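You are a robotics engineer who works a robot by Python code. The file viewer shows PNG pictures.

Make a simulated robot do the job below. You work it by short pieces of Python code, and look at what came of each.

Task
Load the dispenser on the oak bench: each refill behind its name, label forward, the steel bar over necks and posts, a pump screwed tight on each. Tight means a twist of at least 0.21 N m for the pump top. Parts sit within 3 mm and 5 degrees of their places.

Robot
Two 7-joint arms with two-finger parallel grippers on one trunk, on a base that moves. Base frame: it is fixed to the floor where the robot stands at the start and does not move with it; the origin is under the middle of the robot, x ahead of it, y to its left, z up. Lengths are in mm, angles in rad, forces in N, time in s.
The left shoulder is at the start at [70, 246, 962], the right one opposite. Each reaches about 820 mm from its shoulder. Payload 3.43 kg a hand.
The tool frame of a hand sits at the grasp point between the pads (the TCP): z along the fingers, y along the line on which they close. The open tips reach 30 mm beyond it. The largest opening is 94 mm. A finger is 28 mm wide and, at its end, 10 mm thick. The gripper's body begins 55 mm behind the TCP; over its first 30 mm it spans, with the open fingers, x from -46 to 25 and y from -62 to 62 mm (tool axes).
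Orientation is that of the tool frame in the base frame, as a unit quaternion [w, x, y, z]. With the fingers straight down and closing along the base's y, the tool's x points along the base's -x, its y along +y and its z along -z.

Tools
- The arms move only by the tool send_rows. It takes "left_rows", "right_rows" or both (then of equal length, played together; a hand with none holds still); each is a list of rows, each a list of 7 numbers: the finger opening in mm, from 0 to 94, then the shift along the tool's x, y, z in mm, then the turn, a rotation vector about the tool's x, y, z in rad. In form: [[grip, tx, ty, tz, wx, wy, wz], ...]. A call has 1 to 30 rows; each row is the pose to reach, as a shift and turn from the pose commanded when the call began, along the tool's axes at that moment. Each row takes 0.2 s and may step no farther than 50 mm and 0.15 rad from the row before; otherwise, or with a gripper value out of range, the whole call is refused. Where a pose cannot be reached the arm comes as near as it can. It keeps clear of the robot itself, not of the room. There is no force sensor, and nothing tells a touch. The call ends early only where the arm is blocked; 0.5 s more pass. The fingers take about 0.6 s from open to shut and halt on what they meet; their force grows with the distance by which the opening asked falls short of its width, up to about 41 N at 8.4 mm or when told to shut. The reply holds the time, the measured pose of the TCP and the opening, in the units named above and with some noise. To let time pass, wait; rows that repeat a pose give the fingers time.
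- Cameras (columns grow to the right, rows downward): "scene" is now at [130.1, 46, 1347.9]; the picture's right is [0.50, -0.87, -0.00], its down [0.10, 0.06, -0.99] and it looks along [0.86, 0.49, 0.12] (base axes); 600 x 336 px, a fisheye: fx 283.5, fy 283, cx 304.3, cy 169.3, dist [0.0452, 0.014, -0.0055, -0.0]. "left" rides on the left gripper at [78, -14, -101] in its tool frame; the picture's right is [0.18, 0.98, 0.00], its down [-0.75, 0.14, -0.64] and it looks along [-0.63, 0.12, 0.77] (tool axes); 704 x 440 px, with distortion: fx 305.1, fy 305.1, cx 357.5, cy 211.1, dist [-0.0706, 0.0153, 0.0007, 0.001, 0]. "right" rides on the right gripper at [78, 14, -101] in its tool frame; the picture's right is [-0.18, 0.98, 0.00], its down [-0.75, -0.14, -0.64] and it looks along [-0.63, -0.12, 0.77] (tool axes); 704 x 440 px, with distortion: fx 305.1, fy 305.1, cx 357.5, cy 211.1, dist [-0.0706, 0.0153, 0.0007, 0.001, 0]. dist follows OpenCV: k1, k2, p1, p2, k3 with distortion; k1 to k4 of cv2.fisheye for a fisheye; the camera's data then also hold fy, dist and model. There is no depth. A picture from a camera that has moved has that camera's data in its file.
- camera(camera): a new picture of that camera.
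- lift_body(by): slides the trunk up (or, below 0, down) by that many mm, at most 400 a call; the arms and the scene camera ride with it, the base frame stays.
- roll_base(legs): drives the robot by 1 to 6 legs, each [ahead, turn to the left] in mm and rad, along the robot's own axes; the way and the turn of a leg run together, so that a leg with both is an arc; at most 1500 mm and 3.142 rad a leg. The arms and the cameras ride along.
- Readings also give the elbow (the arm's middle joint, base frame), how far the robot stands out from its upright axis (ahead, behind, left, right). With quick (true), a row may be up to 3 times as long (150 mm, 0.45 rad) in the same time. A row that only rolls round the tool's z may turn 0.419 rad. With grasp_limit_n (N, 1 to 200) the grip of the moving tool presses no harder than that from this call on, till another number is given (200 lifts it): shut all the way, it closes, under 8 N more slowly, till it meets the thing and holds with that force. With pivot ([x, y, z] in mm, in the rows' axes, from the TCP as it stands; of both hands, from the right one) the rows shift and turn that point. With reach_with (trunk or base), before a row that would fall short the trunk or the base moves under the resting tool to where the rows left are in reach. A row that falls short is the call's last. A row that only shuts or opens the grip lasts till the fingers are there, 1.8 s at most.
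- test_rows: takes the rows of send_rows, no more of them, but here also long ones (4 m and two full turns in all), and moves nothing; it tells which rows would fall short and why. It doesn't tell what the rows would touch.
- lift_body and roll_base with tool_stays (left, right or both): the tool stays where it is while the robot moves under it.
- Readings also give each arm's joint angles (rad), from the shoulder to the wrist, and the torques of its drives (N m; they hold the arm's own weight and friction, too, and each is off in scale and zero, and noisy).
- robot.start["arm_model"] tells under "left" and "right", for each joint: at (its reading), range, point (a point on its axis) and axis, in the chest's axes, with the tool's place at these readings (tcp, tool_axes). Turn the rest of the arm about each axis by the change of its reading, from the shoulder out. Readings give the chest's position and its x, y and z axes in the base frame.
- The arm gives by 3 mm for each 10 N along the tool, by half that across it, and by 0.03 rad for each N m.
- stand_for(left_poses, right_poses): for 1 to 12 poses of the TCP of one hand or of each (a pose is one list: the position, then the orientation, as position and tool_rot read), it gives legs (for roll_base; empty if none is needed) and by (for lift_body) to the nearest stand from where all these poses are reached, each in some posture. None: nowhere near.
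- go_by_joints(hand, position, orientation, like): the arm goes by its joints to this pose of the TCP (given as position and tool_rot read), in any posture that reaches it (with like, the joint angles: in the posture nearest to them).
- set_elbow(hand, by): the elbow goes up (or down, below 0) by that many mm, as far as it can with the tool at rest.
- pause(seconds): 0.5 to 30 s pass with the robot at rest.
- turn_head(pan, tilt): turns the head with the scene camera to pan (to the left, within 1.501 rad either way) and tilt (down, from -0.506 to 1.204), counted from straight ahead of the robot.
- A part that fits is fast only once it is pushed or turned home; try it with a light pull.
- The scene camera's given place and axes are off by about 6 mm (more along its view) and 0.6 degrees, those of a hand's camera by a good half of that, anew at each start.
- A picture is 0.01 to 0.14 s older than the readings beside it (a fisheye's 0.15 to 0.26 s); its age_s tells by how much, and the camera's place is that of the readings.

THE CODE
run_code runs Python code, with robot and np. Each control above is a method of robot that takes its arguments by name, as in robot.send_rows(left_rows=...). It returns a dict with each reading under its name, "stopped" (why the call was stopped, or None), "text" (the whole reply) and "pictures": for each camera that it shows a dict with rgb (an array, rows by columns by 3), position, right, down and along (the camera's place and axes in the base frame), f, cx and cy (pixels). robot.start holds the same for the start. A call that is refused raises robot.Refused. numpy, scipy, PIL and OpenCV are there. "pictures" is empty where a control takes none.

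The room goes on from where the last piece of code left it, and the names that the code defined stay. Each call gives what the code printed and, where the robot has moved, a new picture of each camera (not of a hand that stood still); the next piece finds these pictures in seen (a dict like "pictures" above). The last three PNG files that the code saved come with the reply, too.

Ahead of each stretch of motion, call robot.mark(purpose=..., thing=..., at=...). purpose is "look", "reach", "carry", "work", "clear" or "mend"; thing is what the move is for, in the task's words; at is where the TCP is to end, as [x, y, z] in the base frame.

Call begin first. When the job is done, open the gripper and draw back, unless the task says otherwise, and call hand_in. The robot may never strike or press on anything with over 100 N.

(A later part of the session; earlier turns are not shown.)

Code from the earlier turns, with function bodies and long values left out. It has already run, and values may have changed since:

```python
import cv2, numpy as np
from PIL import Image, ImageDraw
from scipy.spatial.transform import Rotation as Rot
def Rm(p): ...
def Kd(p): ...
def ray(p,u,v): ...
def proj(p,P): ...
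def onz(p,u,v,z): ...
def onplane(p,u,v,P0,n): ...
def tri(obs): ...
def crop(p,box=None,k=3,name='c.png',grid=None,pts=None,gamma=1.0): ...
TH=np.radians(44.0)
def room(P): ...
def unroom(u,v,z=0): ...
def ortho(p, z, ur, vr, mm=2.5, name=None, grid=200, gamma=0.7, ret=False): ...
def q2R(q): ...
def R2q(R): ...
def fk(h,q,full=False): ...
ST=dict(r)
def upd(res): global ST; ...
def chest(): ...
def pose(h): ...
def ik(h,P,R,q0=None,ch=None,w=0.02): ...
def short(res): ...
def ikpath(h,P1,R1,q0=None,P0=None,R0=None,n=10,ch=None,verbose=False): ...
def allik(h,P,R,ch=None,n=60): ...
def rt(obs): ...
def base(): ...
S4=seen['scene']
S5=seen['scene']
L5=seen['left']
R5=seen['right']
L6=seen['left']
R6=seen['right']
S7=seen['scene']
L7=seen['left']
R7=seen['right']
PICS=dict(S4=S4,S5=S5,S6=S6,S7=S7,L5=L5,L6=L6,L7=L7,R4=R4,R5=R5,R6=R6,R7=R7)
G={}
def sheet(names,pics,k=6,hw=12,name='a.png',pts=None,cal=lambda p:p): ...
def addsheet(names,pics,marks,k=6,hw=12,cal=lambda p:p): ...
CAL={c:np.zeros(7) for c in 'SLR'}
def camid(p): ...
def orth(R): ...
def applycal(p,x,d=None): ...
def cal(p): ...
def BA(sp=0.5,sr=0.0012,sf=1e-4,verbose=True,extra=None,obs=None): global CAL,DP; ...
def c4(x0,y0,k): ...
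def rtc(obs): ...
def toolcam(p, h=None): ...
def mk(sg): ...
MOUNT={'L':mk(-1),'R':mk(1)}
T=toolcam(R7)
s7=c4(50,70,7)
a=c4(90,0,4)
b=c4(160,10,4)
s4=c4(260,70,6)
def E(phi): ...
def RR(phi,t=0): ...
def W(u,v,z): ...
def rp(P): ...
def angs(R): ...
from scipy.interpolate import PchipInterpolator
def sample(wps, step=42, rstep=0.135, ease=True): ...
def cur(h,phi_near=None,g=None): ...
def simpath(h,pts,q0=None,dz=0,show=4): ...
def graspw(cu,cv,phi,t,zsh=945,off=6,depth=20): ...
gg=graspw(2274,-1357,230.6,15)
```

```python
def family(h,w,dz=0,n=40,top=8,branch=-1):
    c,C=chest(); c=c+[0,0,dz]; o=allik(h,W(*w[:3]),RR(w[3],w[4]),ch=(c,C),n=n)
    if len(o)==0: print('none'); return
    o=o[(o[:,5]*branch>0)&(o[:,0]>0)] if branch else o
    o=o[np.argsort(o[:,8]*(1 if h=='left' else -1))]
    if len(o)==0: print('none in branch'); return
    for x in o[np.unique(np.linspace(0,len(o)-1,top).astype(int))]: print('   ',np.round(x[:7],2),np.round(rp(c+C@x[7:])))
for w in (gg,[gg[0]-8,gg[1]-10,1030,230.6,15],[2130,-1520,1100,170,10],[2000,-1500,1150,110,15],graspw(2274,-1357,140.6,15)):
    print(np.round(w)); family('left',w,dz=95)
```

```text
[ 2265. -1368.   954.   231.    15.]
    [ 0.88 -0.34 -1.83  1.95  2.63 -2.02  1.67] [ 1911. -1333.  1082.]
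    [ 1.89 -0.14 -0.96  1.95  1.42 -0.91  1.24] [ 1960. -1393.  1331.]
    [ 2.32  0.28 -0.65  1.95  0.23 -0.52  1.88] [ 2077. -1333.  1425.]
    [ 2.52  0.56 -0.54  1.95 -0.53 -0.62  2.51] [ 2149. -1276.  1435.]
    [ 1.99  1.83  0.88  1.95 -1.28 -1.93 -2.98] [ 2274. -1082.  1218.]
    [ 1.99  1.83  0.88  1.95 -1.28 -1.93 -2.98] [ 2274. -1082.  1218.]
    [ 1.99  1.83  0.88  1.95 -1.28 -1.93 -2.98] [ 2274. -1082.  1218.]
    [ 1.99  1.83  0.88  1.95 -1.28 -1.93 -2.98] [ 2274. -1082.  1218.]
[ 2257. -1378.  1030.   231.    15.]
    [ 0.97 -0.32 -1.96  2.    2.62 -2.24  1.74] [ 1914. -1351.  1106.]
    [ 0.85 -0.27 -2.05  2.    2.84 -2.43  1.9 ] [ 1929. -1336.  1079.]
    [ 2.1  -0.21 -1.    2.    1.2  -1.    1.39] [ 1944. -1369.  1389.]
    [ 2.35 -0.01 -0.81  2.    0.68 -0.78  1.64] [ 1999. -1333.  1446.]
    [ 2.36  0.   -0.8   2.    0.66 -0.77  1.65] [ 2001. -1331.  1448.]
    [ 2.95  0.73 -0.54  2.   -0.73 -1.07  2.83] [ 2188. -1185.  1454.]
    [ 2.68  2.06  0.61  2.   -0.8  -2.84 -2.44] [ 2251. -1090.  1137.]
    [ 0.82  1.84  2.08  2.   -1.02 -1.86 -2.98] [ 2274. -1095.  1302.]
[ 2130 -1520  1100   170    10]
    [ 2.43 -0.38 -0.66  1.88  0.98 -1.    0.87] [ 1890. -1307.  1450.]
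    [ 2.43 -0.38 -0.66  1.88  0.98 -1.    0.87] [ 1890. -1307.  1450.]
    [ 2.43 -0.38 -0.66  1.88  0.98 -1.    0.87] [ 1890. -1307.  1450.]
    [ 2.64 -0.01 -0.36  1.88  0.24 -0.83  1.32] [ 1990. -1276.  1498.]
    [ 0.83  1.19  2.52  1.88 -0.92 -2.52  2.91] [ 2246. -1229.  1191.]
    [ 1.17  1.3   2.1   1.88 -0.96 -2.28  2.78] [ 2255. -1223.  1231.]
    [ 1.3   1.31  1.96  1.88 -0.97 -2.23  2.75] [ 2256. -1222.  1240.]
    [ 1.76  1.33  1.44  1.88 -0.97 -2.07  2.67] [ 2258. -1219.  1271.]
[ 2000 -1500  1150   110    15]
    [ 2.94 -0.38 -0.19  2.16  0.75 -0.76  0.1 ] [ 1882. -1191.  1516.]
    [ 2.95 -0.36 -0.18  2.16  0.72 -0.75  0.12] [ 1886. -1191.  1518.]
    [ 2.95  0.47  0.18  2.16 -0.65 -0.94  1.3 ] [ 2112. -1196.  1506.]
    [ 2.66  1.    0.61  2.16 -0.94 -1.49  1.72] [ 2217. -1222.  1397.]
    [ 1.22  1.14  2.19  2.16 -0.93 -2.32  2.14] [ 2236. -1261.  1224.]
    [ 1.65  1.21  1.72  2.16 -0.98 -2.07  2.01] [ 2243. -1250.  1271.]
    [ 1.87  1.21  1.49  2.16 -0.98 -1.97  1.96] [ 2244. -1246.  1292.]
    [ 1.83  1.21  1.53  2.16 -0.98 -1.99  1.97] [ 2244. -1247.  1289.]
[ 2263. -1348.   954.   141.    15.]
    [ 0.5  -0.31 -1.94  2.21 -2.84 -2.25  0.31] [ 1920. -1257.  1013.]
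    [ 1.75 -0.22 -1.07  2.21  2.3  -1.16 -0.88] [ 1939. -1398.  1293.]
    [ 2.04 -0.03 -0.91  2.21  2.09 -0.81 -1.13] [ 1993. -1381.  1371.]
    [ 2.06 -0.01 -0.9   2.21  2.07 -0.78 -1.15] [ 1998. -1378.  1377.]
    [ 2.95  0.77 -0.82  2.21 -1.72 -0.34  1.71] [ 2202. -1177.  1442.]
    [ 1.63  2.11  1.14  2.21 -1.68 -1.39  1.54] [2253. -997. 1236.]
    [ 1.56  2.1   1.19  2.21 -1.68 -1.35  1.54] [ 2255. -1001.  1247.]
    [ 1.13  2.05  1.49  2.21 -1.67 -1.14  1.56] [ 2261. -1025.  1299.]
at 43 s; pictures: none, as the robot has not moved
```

```python
CMD={}
def resync(h): CMD[h]=pose(h)
def rows_for(pts,ref):
    P0,R0=ref; out=[]
    for w in pts:
        if isinstance(w,tuple): P,R,g=w
        else: P,R,g=W(*w[:3]),RR(w[3],w[4]),w[5]
        out.append([float(np.clip(g,0,94)),*map(float,R0.T@(P-P0)),*map(float,Rot.from_matrix(R0.T@R).as_rotvec())])
    return out
def aspose(w): return (w[0],w[1]) if isinstance(w,tuple) else (W(*w[:3]),RR(w[3],w[4]))
LOG=[]
def go(left=None,right=None,test=False,**kw):
    seqs={h:list(s) for h,s in(('left',left),('right',right)) if s is not None}
    n=max(len(s) for s in seqs.values())
    for h in seqs: seqs[h]+= [seqs[h][-1]]*(n-len(seqs[h]))
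    if test:
        st=max(1,int(np.ceil(n/30))); idx=list(range(n-1,-1,-st))[::-1]
        t=robot.test_rows(**{h+'_rows':rows_for([s[i] for i in idx],CMD[h]) for h,s in seqs.items()}); print(t['text']); return t
    nc=int(np.ceil(n/30)); cuts=np.linspace(0,n,nc+1).astype(int)
    for a,b in zip(cuts[:-1],cuts[1:]):
        res=upd(robot.send_rows(**{h+'_rows':rows_for(s[a:b],CMD[h]) for h,s in seqs.items()},**kw))
        for h,s in seqs.items(): CMD[h]=aspose(s[b-1])
        LOG.append(res)
        if res['stopped']:
            print('STOPPED',res['stopped']); print(res['text'])
            for h in seqs: resync(h)
            break
    rep(list(seqs),res); return res
def rep(hs=('left','right'),res=None):
    for h in hs:
        P,R=pose(h); s=f"{h} {np.round(rp(P),1)} ang {np.round(angs(R),1)} g {ST[h+'_grip_width']} q {ST[h+'_joint angles']} el {np.round(rp(ST[h+'_elbow']))}"
        if h in CMD: s+=f" | err {np.round(rp(P)-rp(CMD[h][0]),1)} {np.round(Rot.from_matrix(CMD[h][1].T@R).as_rotvec(),3)}"
        print(s); print('    tq',ST[h+'_joint torques'],'t',ST['time_s'],'chest z',ST['chest position'][2])
def cw(h,phi_near=None,g=None):
    P,R=CMD[h]; a=angs(R); phi=a[0]
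    if phi_near is not None: phi=phi_near+(phi-phi_near+180)%360-180
    return [*rp(P),phi,a[1],ST[h+'_grip_width'] if g is None else g]
def stretch(pts,n):
    pts=np.array(pts); 
    return pts
c0=cur('left',88); c0[2]+=95
pre=[gg[0]-14,gg[1]-17,1040,230.6,15,68]
pl_=sample([c0,[2120,-1500,1100,160,6,80],pre])
simpath('left',pl_,dz=95)
c1=cur('right',88); c1[2]+=95
pr_=sample([c1,[1378,-1510,1120,90.6,0,94]],step=25); simpath('right',pr_,dz=95); print(len(pl_),len(pr_))
```

```text
[ 2004. -1491.  1137.   114.     2.] [ 2.88  0.06 -0.05  2.04  0.17 -0.94  0.7 ] err 0.0 0.0 el [ 2003. -1216.  1528.]
   [ 2084. -1500.  1113.   144.     5.] [ 2.78  0.03 -0.27  2.    0.25 -0.85  0.93] err 0.0 0.0 el [ 1999. -1243.  1517.]
   [ 2151. -1494.  1088.   174.     8.] [ 2.64 -0.   -0.45  1.94  0.36 -0.8   1.21] err 0.0 0.0 el [ 1993. -1276.  1497.]
   [ 2209. -1448.  1063.   204.    11.] [ 2.52 -0.02 -0.62  1.96  0.47 -0.78  1.5 ] err 0.0 0.0 el [ 1991. -1301.  1478.]
   [ 2251. -1385.  1040.   231.    15.] [ 2.42  0.01 -0.77  2.    0.57 -0.79  1.75] err 0.0 0.0 el [ 2003. -1321.  1459.]
   [ 1454. -1481.  1140.    89.     0.] [ 2.85  0.18  0.02  1.98  0.04 -1.03  0.37] err 0.0 0.0 el [ 1438. -1205.  1520.]
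   [ 1378. -1510.  1120.    91.     0.] [ 2.72  0.31 -0.09  1.81 -0.03 -1.05  0.23] err 0.0 0.0 el [ 1399. -1231.  1496.]
20 8
at 43 s; pictures: none, as the robot has not moved
```

```python
robot.mark(purpose="reach",thing="green refill",at=list(W(*pre[:3])))
r=upd(robot.lift_body(by=92)); resync('left'); resync('right'); rep()
pl_=sample([cw('left',88),[2120,-1500,1100,160,6,80],pre]); pr_=sample([cw('right',88),[1378,-1510,1120,90.6,0,94]],step=18)
t=go(left=pl_,right=pr_,test=True)
if 'every row' in t['text']: r=go(left=pl_,right=pr_)
```

```text
left [ 1924.3 -1467.3  1152.7] ang [88.  -0.1 -0. ] g 94.1 q [2.946, 0.082, 0.185, 2.079, 0.131, -1.04, 0.539] el [ 2002. -1200.  1529.] | err [0. 0. 0.] [0. 0. 0.]
    tq [12.12, 0.56, 0.22, -8.78, -0.01, -0.32, 0.1] t 45.0 chest z 1252.8
right [ 1530.5 -1455.   1155.7] ang [88.1  0.1  0. ] g 94.0 q [2.955, 0.073, 0.176, 2.077, 0.148, -1.047, 0.52] el [ 1476. -1180.  1534.] | err [0. 0. 0.] [0. 0. 0.]
    tq [11.56, 0.87, 0.76, -5.74, 0.06, -0.1, 0.08] t 45.0 chest z 1252.8
every row is in reach
left [ 2252.3 -1384.9  1040.6] ang [230.7  14.9  -0.2] g 68.1 q [2.419, -0.005, -0.785, 2.005, 0.586, -0.799, 1.733] el [ 1999. -1323.  1458.] | err [ 1.  -0.3  0.6] [ 0.003  0.002 -0.001]
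    tq [13.9, -5.34, -4.25, -5.74, -0.17, -0.23, -0.06] t 49.7 chest z 1252.9
right [ 1376.7 -1511.5  1122.3] ang [90.5 -0.2  0.3] g 94.0 q [2.733, 0.302, -0.093, 1.806, -0.012, -1.068, 0.222] el [ 1402. -1229.  1495.] | err [-1.3 -1.5  2.3] [-0.005  0.004  0.002]
    tq [14.04, -3.93, 2.17, -5.81, -0.08, 0.01, 0.03] t 49.7 chest z 1252.9
at 50 s; pictures: scene, right, left
```

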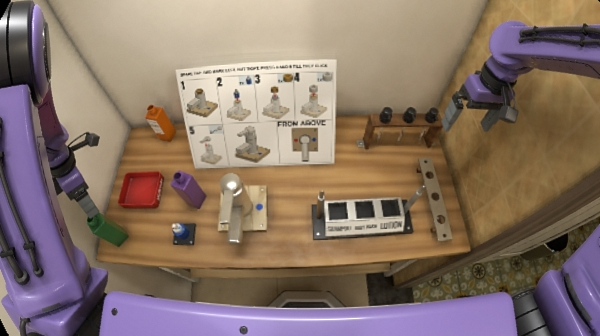

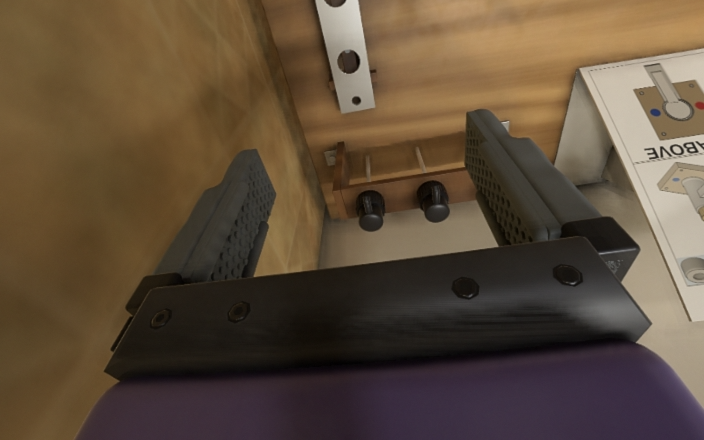

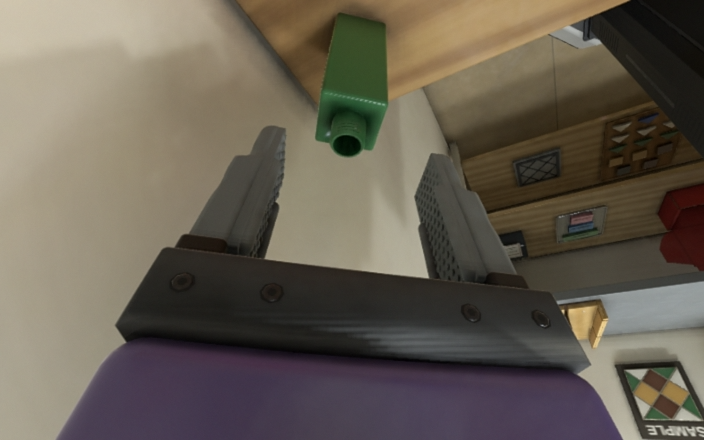

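```python
def keep(n,pics=None):
    pics=pics or seen
    for c,k in(('scene','S'),('left','L'),('right','R')):
        if c in pics:
            p=dict(pics[c]); p['cam']=k
            if k!='S': p['tcp']=pose(c); p['grip']=ST[c+'_grip_width']
            PICS[f'{k}{n}']=p; globals()[f'{k}{n}']=p
keep(8)
BW,BH,NH,NR=44.,120.,144.,11.
def bottle_lines(P,R,w=None,h=None,nh=None,nr=None):
    w=(w or BW)/2; h=h or BH; nh=nh or NH; nr=nr or NR
    c=[(w,w),(w,-w),(-w,-w),(-w,w)]; Ls=[]
    for i in range(4):
        a,b=c[i],c[(i+1)%4]
        Ls+= [np.linspace([*a,0],[*b,0],8),np.linspace([*a,h],[*b,h],8),np.linspace([*a,0],[*a,h],12)]
    t=np.linspace(0,2*np.pi,33); Ls.append(np.c_[nr*np.cos(t),nr*np.sin(t),nh+0*t])
    return [P+l@R.T for l in Ls]
def Rz(phi): return Rot.from_rotvec([0,0,np.radians(phi)+TH]).as_matrix()
def overlay(p,lines,box,k,name,gamma=0.8,calib=True,col=(255,0,0),grid=20,lines2=None):
    q=cal(p) if calib else p; im=crop(p,box,k,name,grid=grid,gamma=gamma); d=ImageDraw.Draw(im)
    for LL,cc in((lines,col),(lines2 or [],(0,255,255))):
        for l in LL:
            uv=proj(q,l); d.line([((u-box[0]+.5)*k,(v-box[1]+.5)*k) for u,v in uv],fill=cc,width=1)
    im.save(name)
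overlay(L8,bottle_lines(W(2274,-1357,825),Rz(230.6)),(290,0,420,170),8,'a.png')
overlay(S8,bottle_lines(W(2274,-1357,825),Rz(230.6)),(60,190,150,260),12,'b.png')
crop(R8,(300,130,540,250),7,'c.png',grid=20,gamma=0.6)
```

```text
at 50 s; pictures: a.png, b.png, c.png
```

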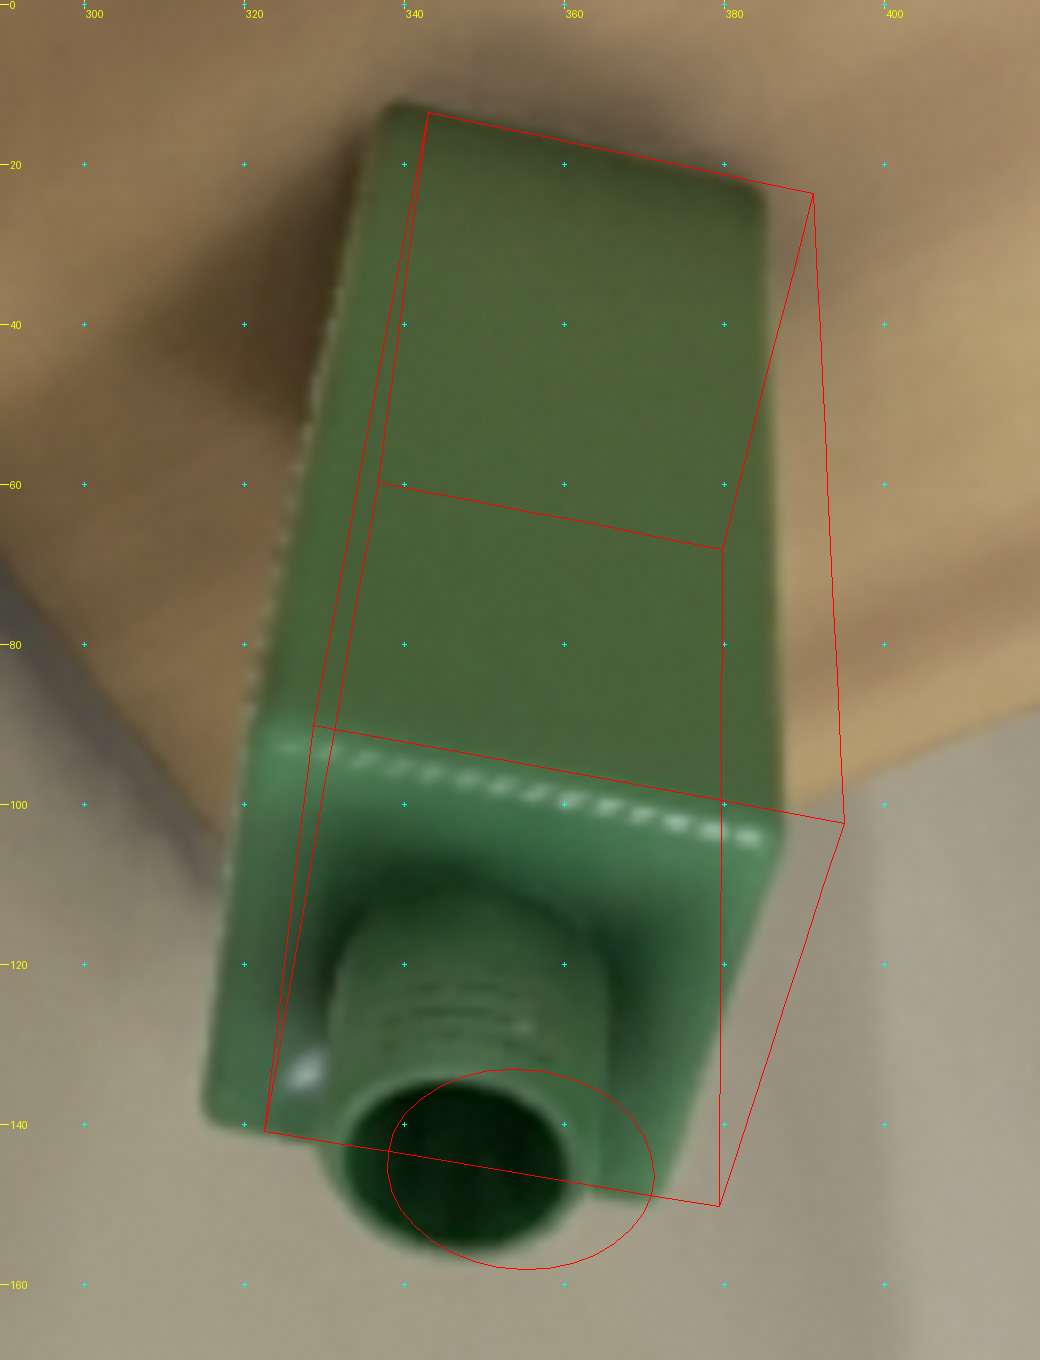

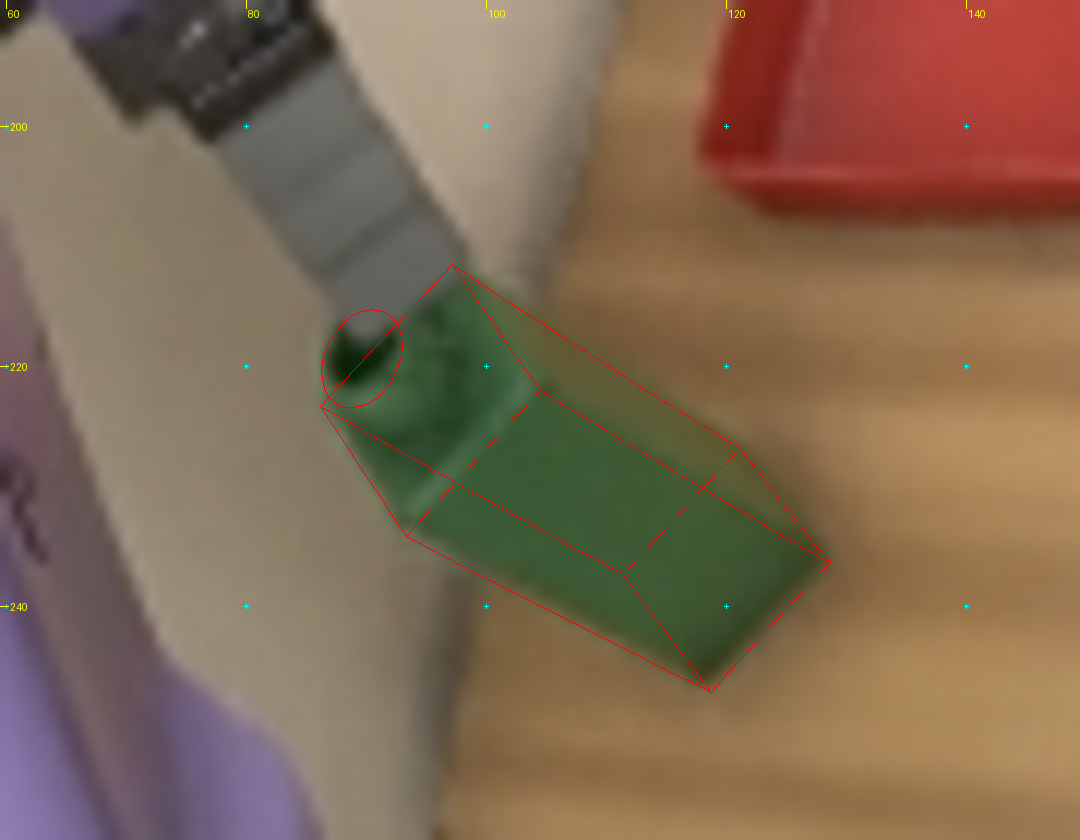

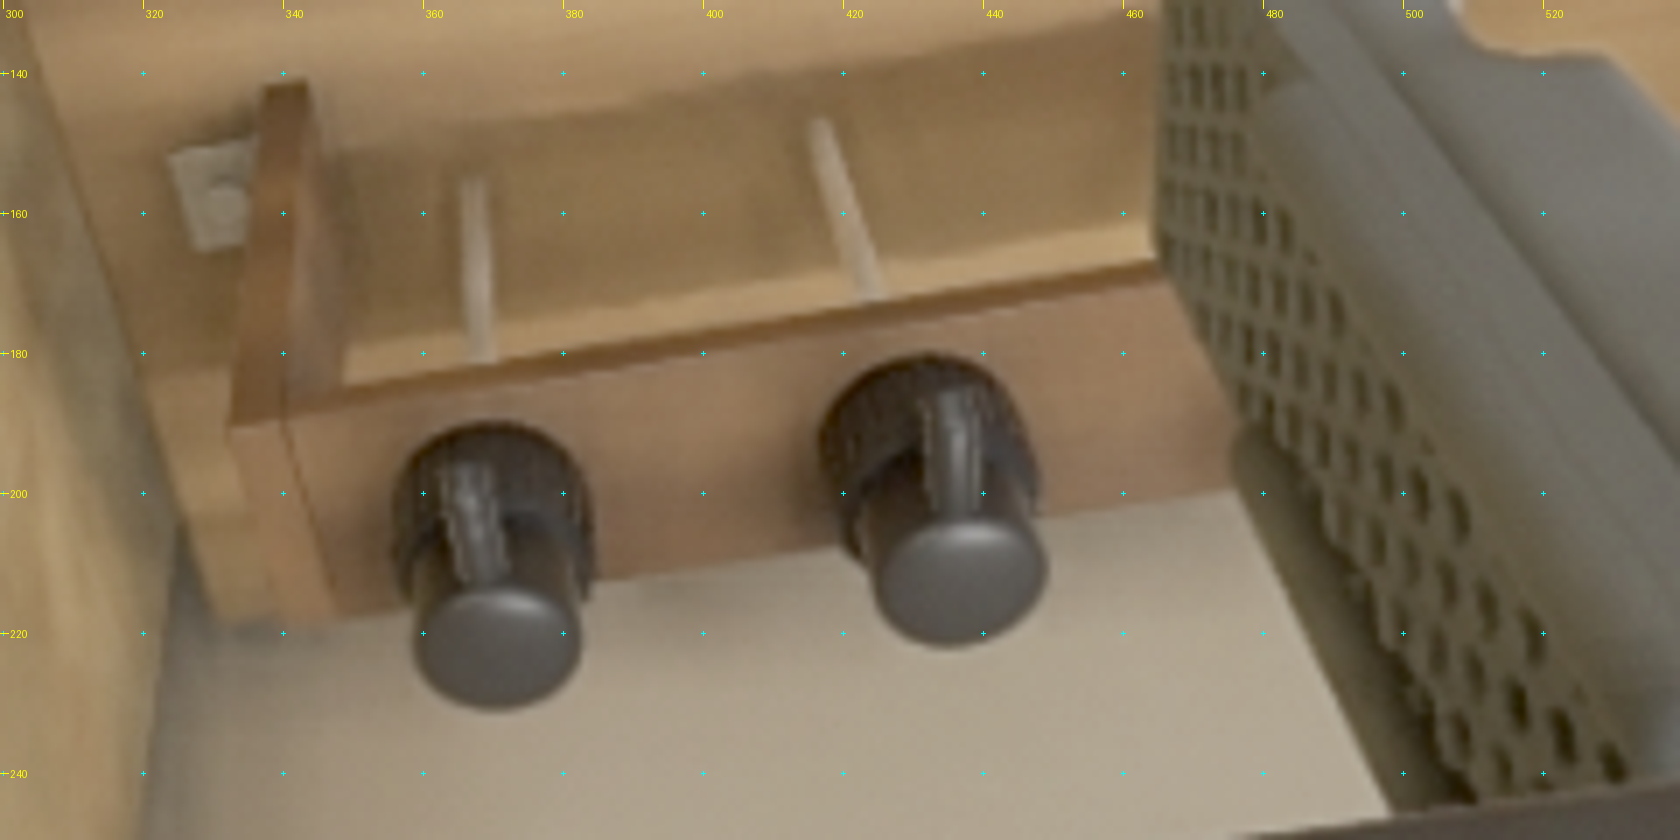

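```python
sv={c:CAL[c].copy() for c in CAL}; Gs=dict(G)
s=BA(sp=0.03,sr=0.0001); CAL=sv; G.update(Gs)
for p in (L8,R8):
    P,R=p['tcp']; print(R.T@(p['position']-P)); print((R.T@Rm(p)).T)
crop(L8,(100,100,400,360),6,'a.png',grid=20,gamma=0.55)
crop(L8,(380,120,620,380),6,'b.png',grid=20,gamma=0.55)
```

```text
cost 41.21678716307915 111
S [-2.702 -8.681 -3.999] [-0.016 -0.295 -0.044] -0.0 sd [1.23  1.578 1.31 ] [0.112 0.098 0.074]
L [1.711 3.41  0.322] [-0.015  0.044  0.274] 0.0 sd [1.24  1.338 1.519] [0.142 0.131 0.089]
R [-1.563  3.249  5.132] [-0.17  -0.007  0.058] -0.0 sd [0.974 1.267 1.436] [0.128 0.083 0.079]
L5 2 rms 0.36 [-0.004  0.    -0.002] [ 0.     0.001 -0.001]
L6 11 rms 0.22 [ 0.004 -0.007  0.005] [-0.002 -0.001  0.   ]
L7 5 rms 0.14 [-0.     0.004 -0.003] [0.001 0.    0.   ]
R4 2 rms 0.45 [0.007 0.001 0.004] [-0.    -0.002  0.001]
R5 4 rms 0.34 [-0.005  0.007 -0.003] [ 0.001  0.001 -0.   ]
R6 8 rms 0.19 [-0.006  0.003 -0.003] [0.001 0.001 0.   ]
R7 4 rms 0.26 [ 0.004 -0.004  0.003] [-0.001 -0.001 -0.001]
S4 7 rms 0.33 [ 0.004  0.003 -0.   ] [ 0.001 -0.001  0.002]
S5 12 rms 0.24 [-0.003 -0.003 -0.001] [-0.001  0.001 -0.001]
S6 11 rms 0.22 [ 0.002 -0.002  0.003] [-0.001 -0.001 -0.   ]
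S7 12 rms 0.18 [-0.001 -0.001 -0.002] [-0.     0.001 -0.   ]
[  78.062  -15.712 -101.799]
[[ 0.183  0.983 -0.   ]
 [-0.753  0.14  -0.643]
 [-0.632  0.118  0.766]]
[  77.786   16.156 -100.401]
[[-0.184  0.983  0.001]
 [-0.752 -0.139 -0.645]
 [-0.633 -0.119  0.765]]
at 50 s; pictures: a.png, b.png
```

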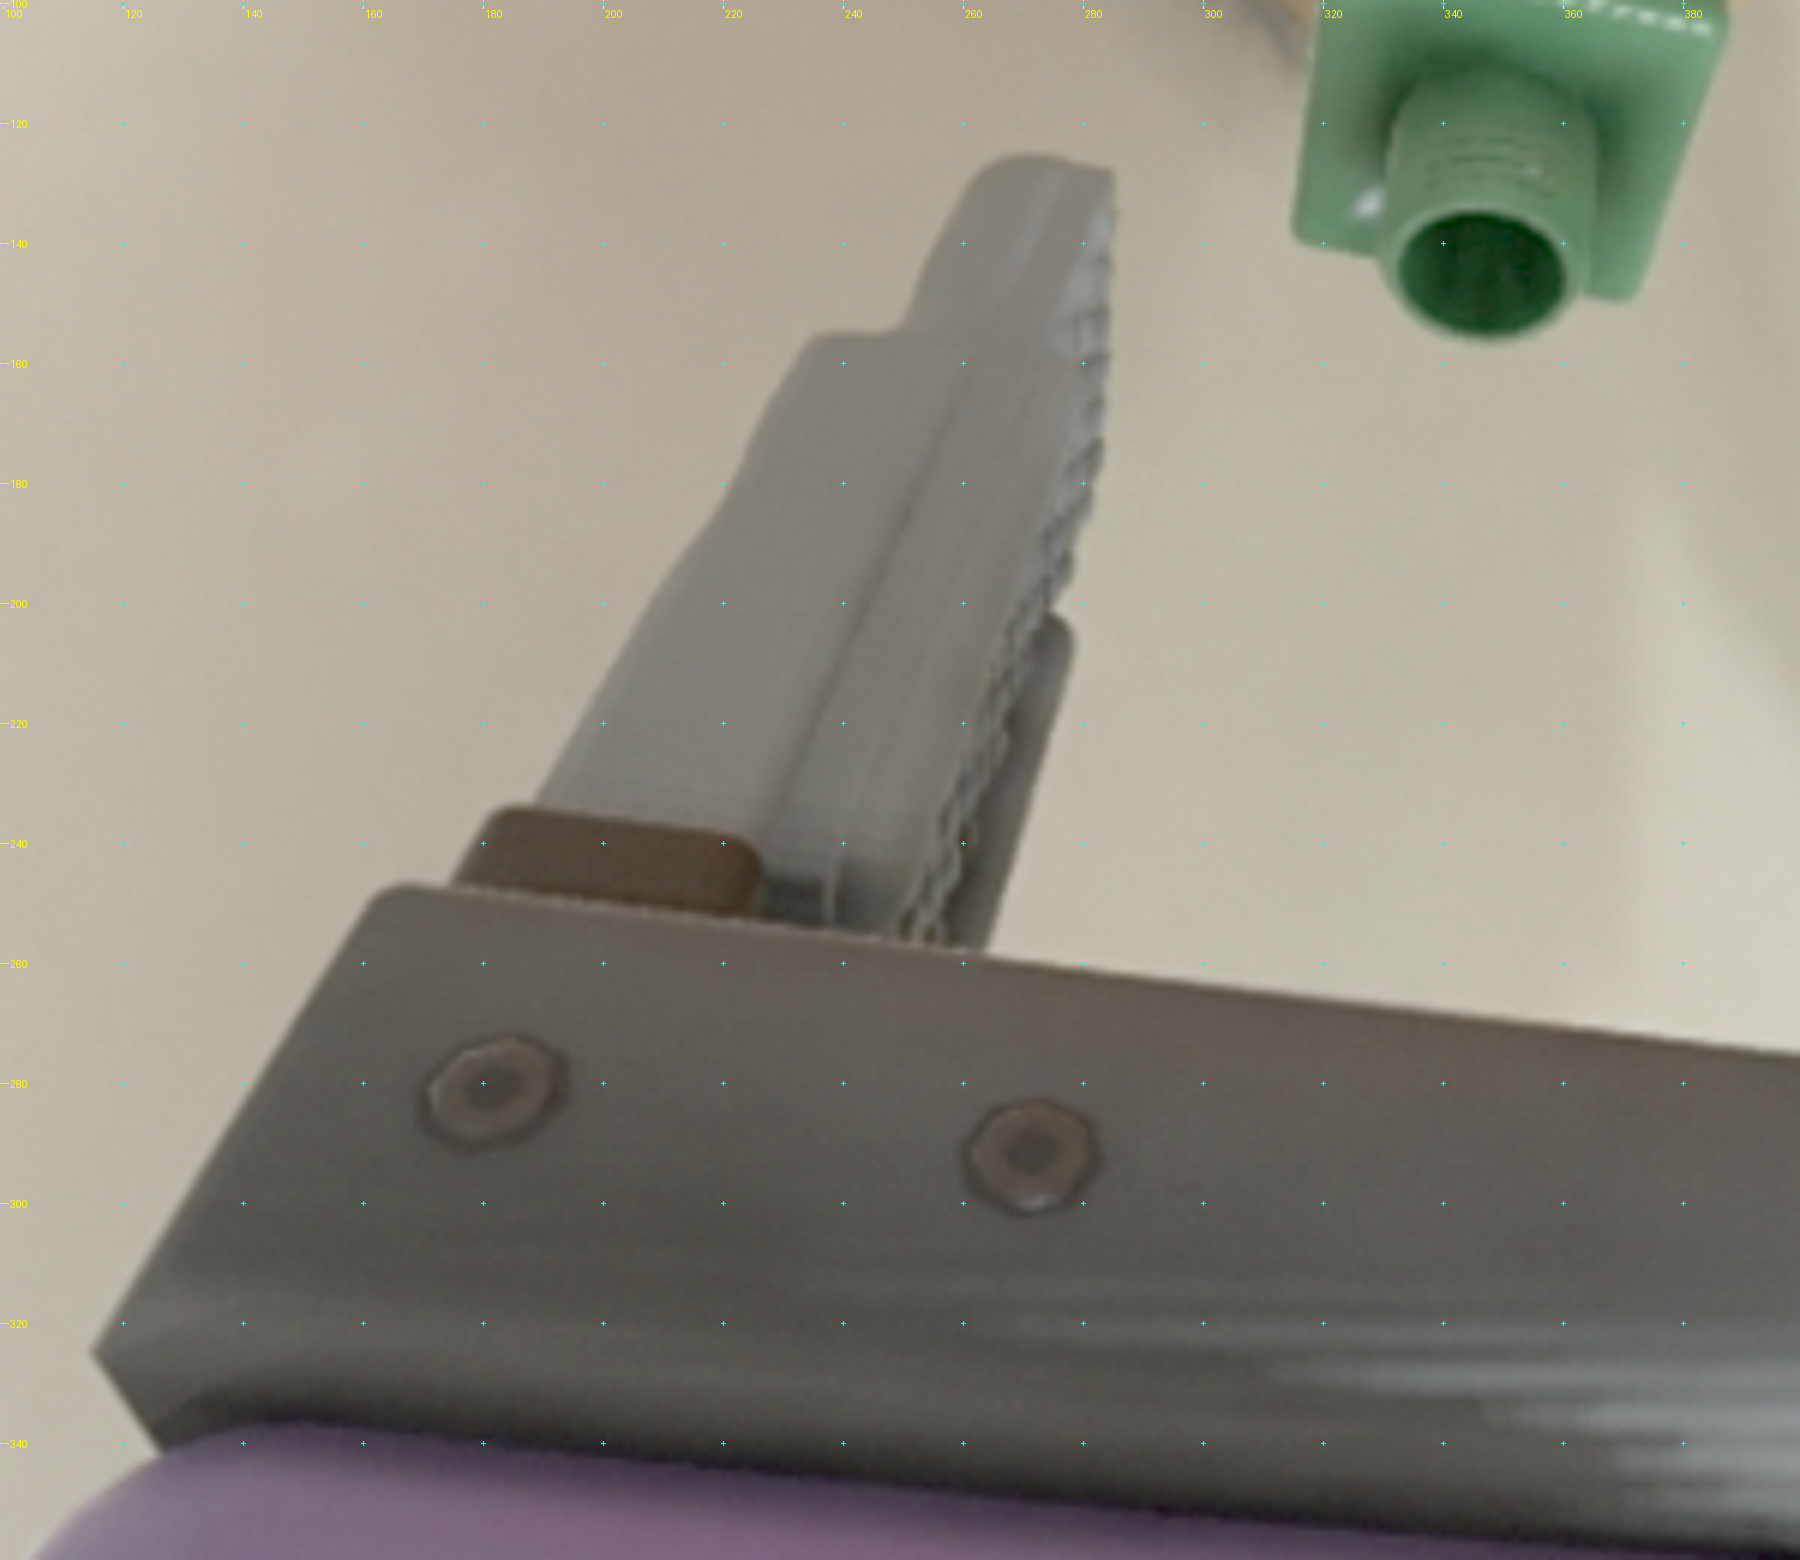

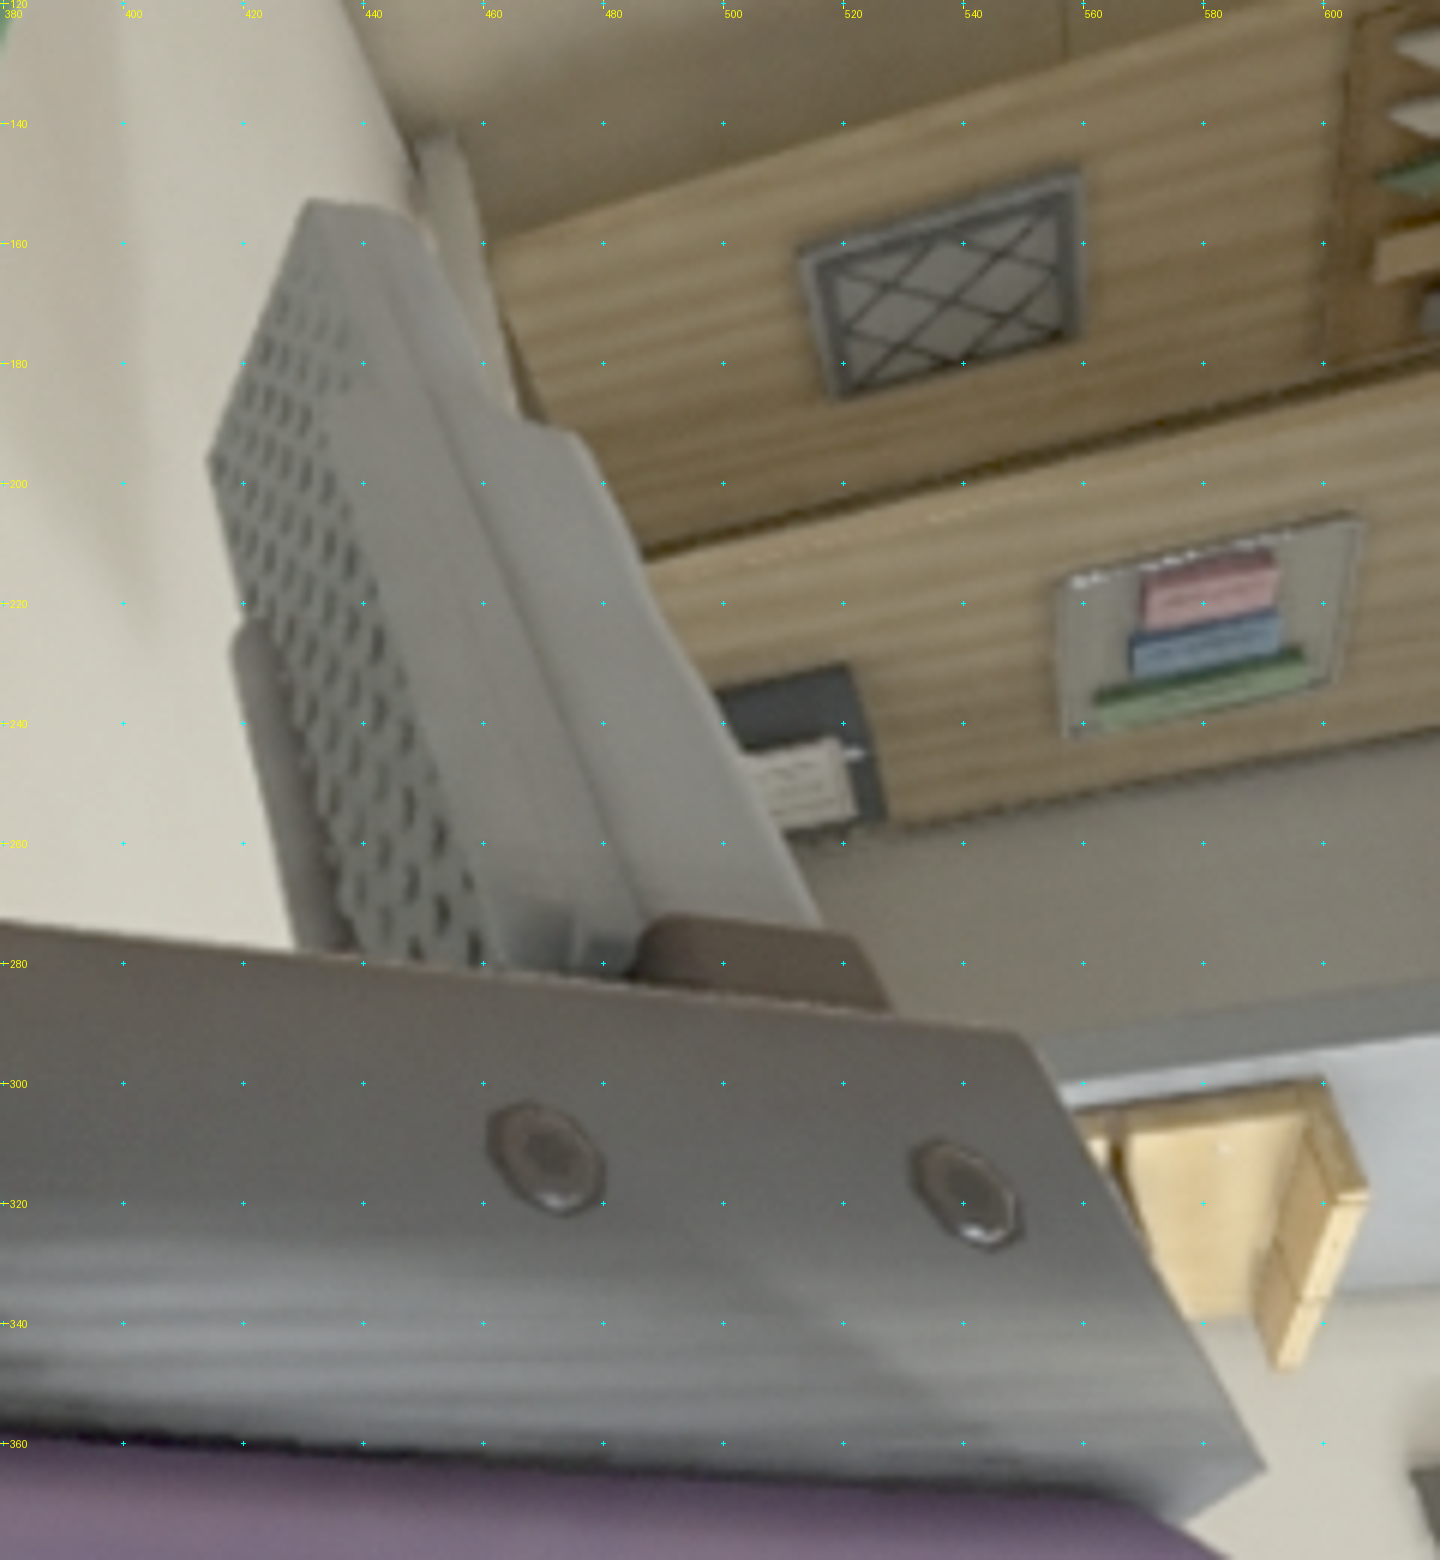

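```python
crop(R6,(90,130,300,390),6,'a.png',grid=20,gamma=0.55)
crop(R6,(440,90,680,350),6,'b.png',grid=20,gamma=0.55)
G['bh1']=W(1363.4,-1384.1,841.5);G['bh2']=W(1363.6,-1454,841.5);G['bh3']=W(1364.3,-1523.6,841.5);G['bs1']=W(1362.6,-1338,841.5);G['bs2']=W(1365,-1570,841.5)
names=['scrL','scrR','tipL','tipR','blue','car1','car2','shB','shR','bh1','bh2','bh3','bs1','bs2']; pics=['S8','R8','S4','S6','S7','R6','R7']
sheet(names,pics,k=4,hw=16,name='c.png',cal=cal)
```

```text
at 50 s; pictures: a.png, b.png, c.png
```

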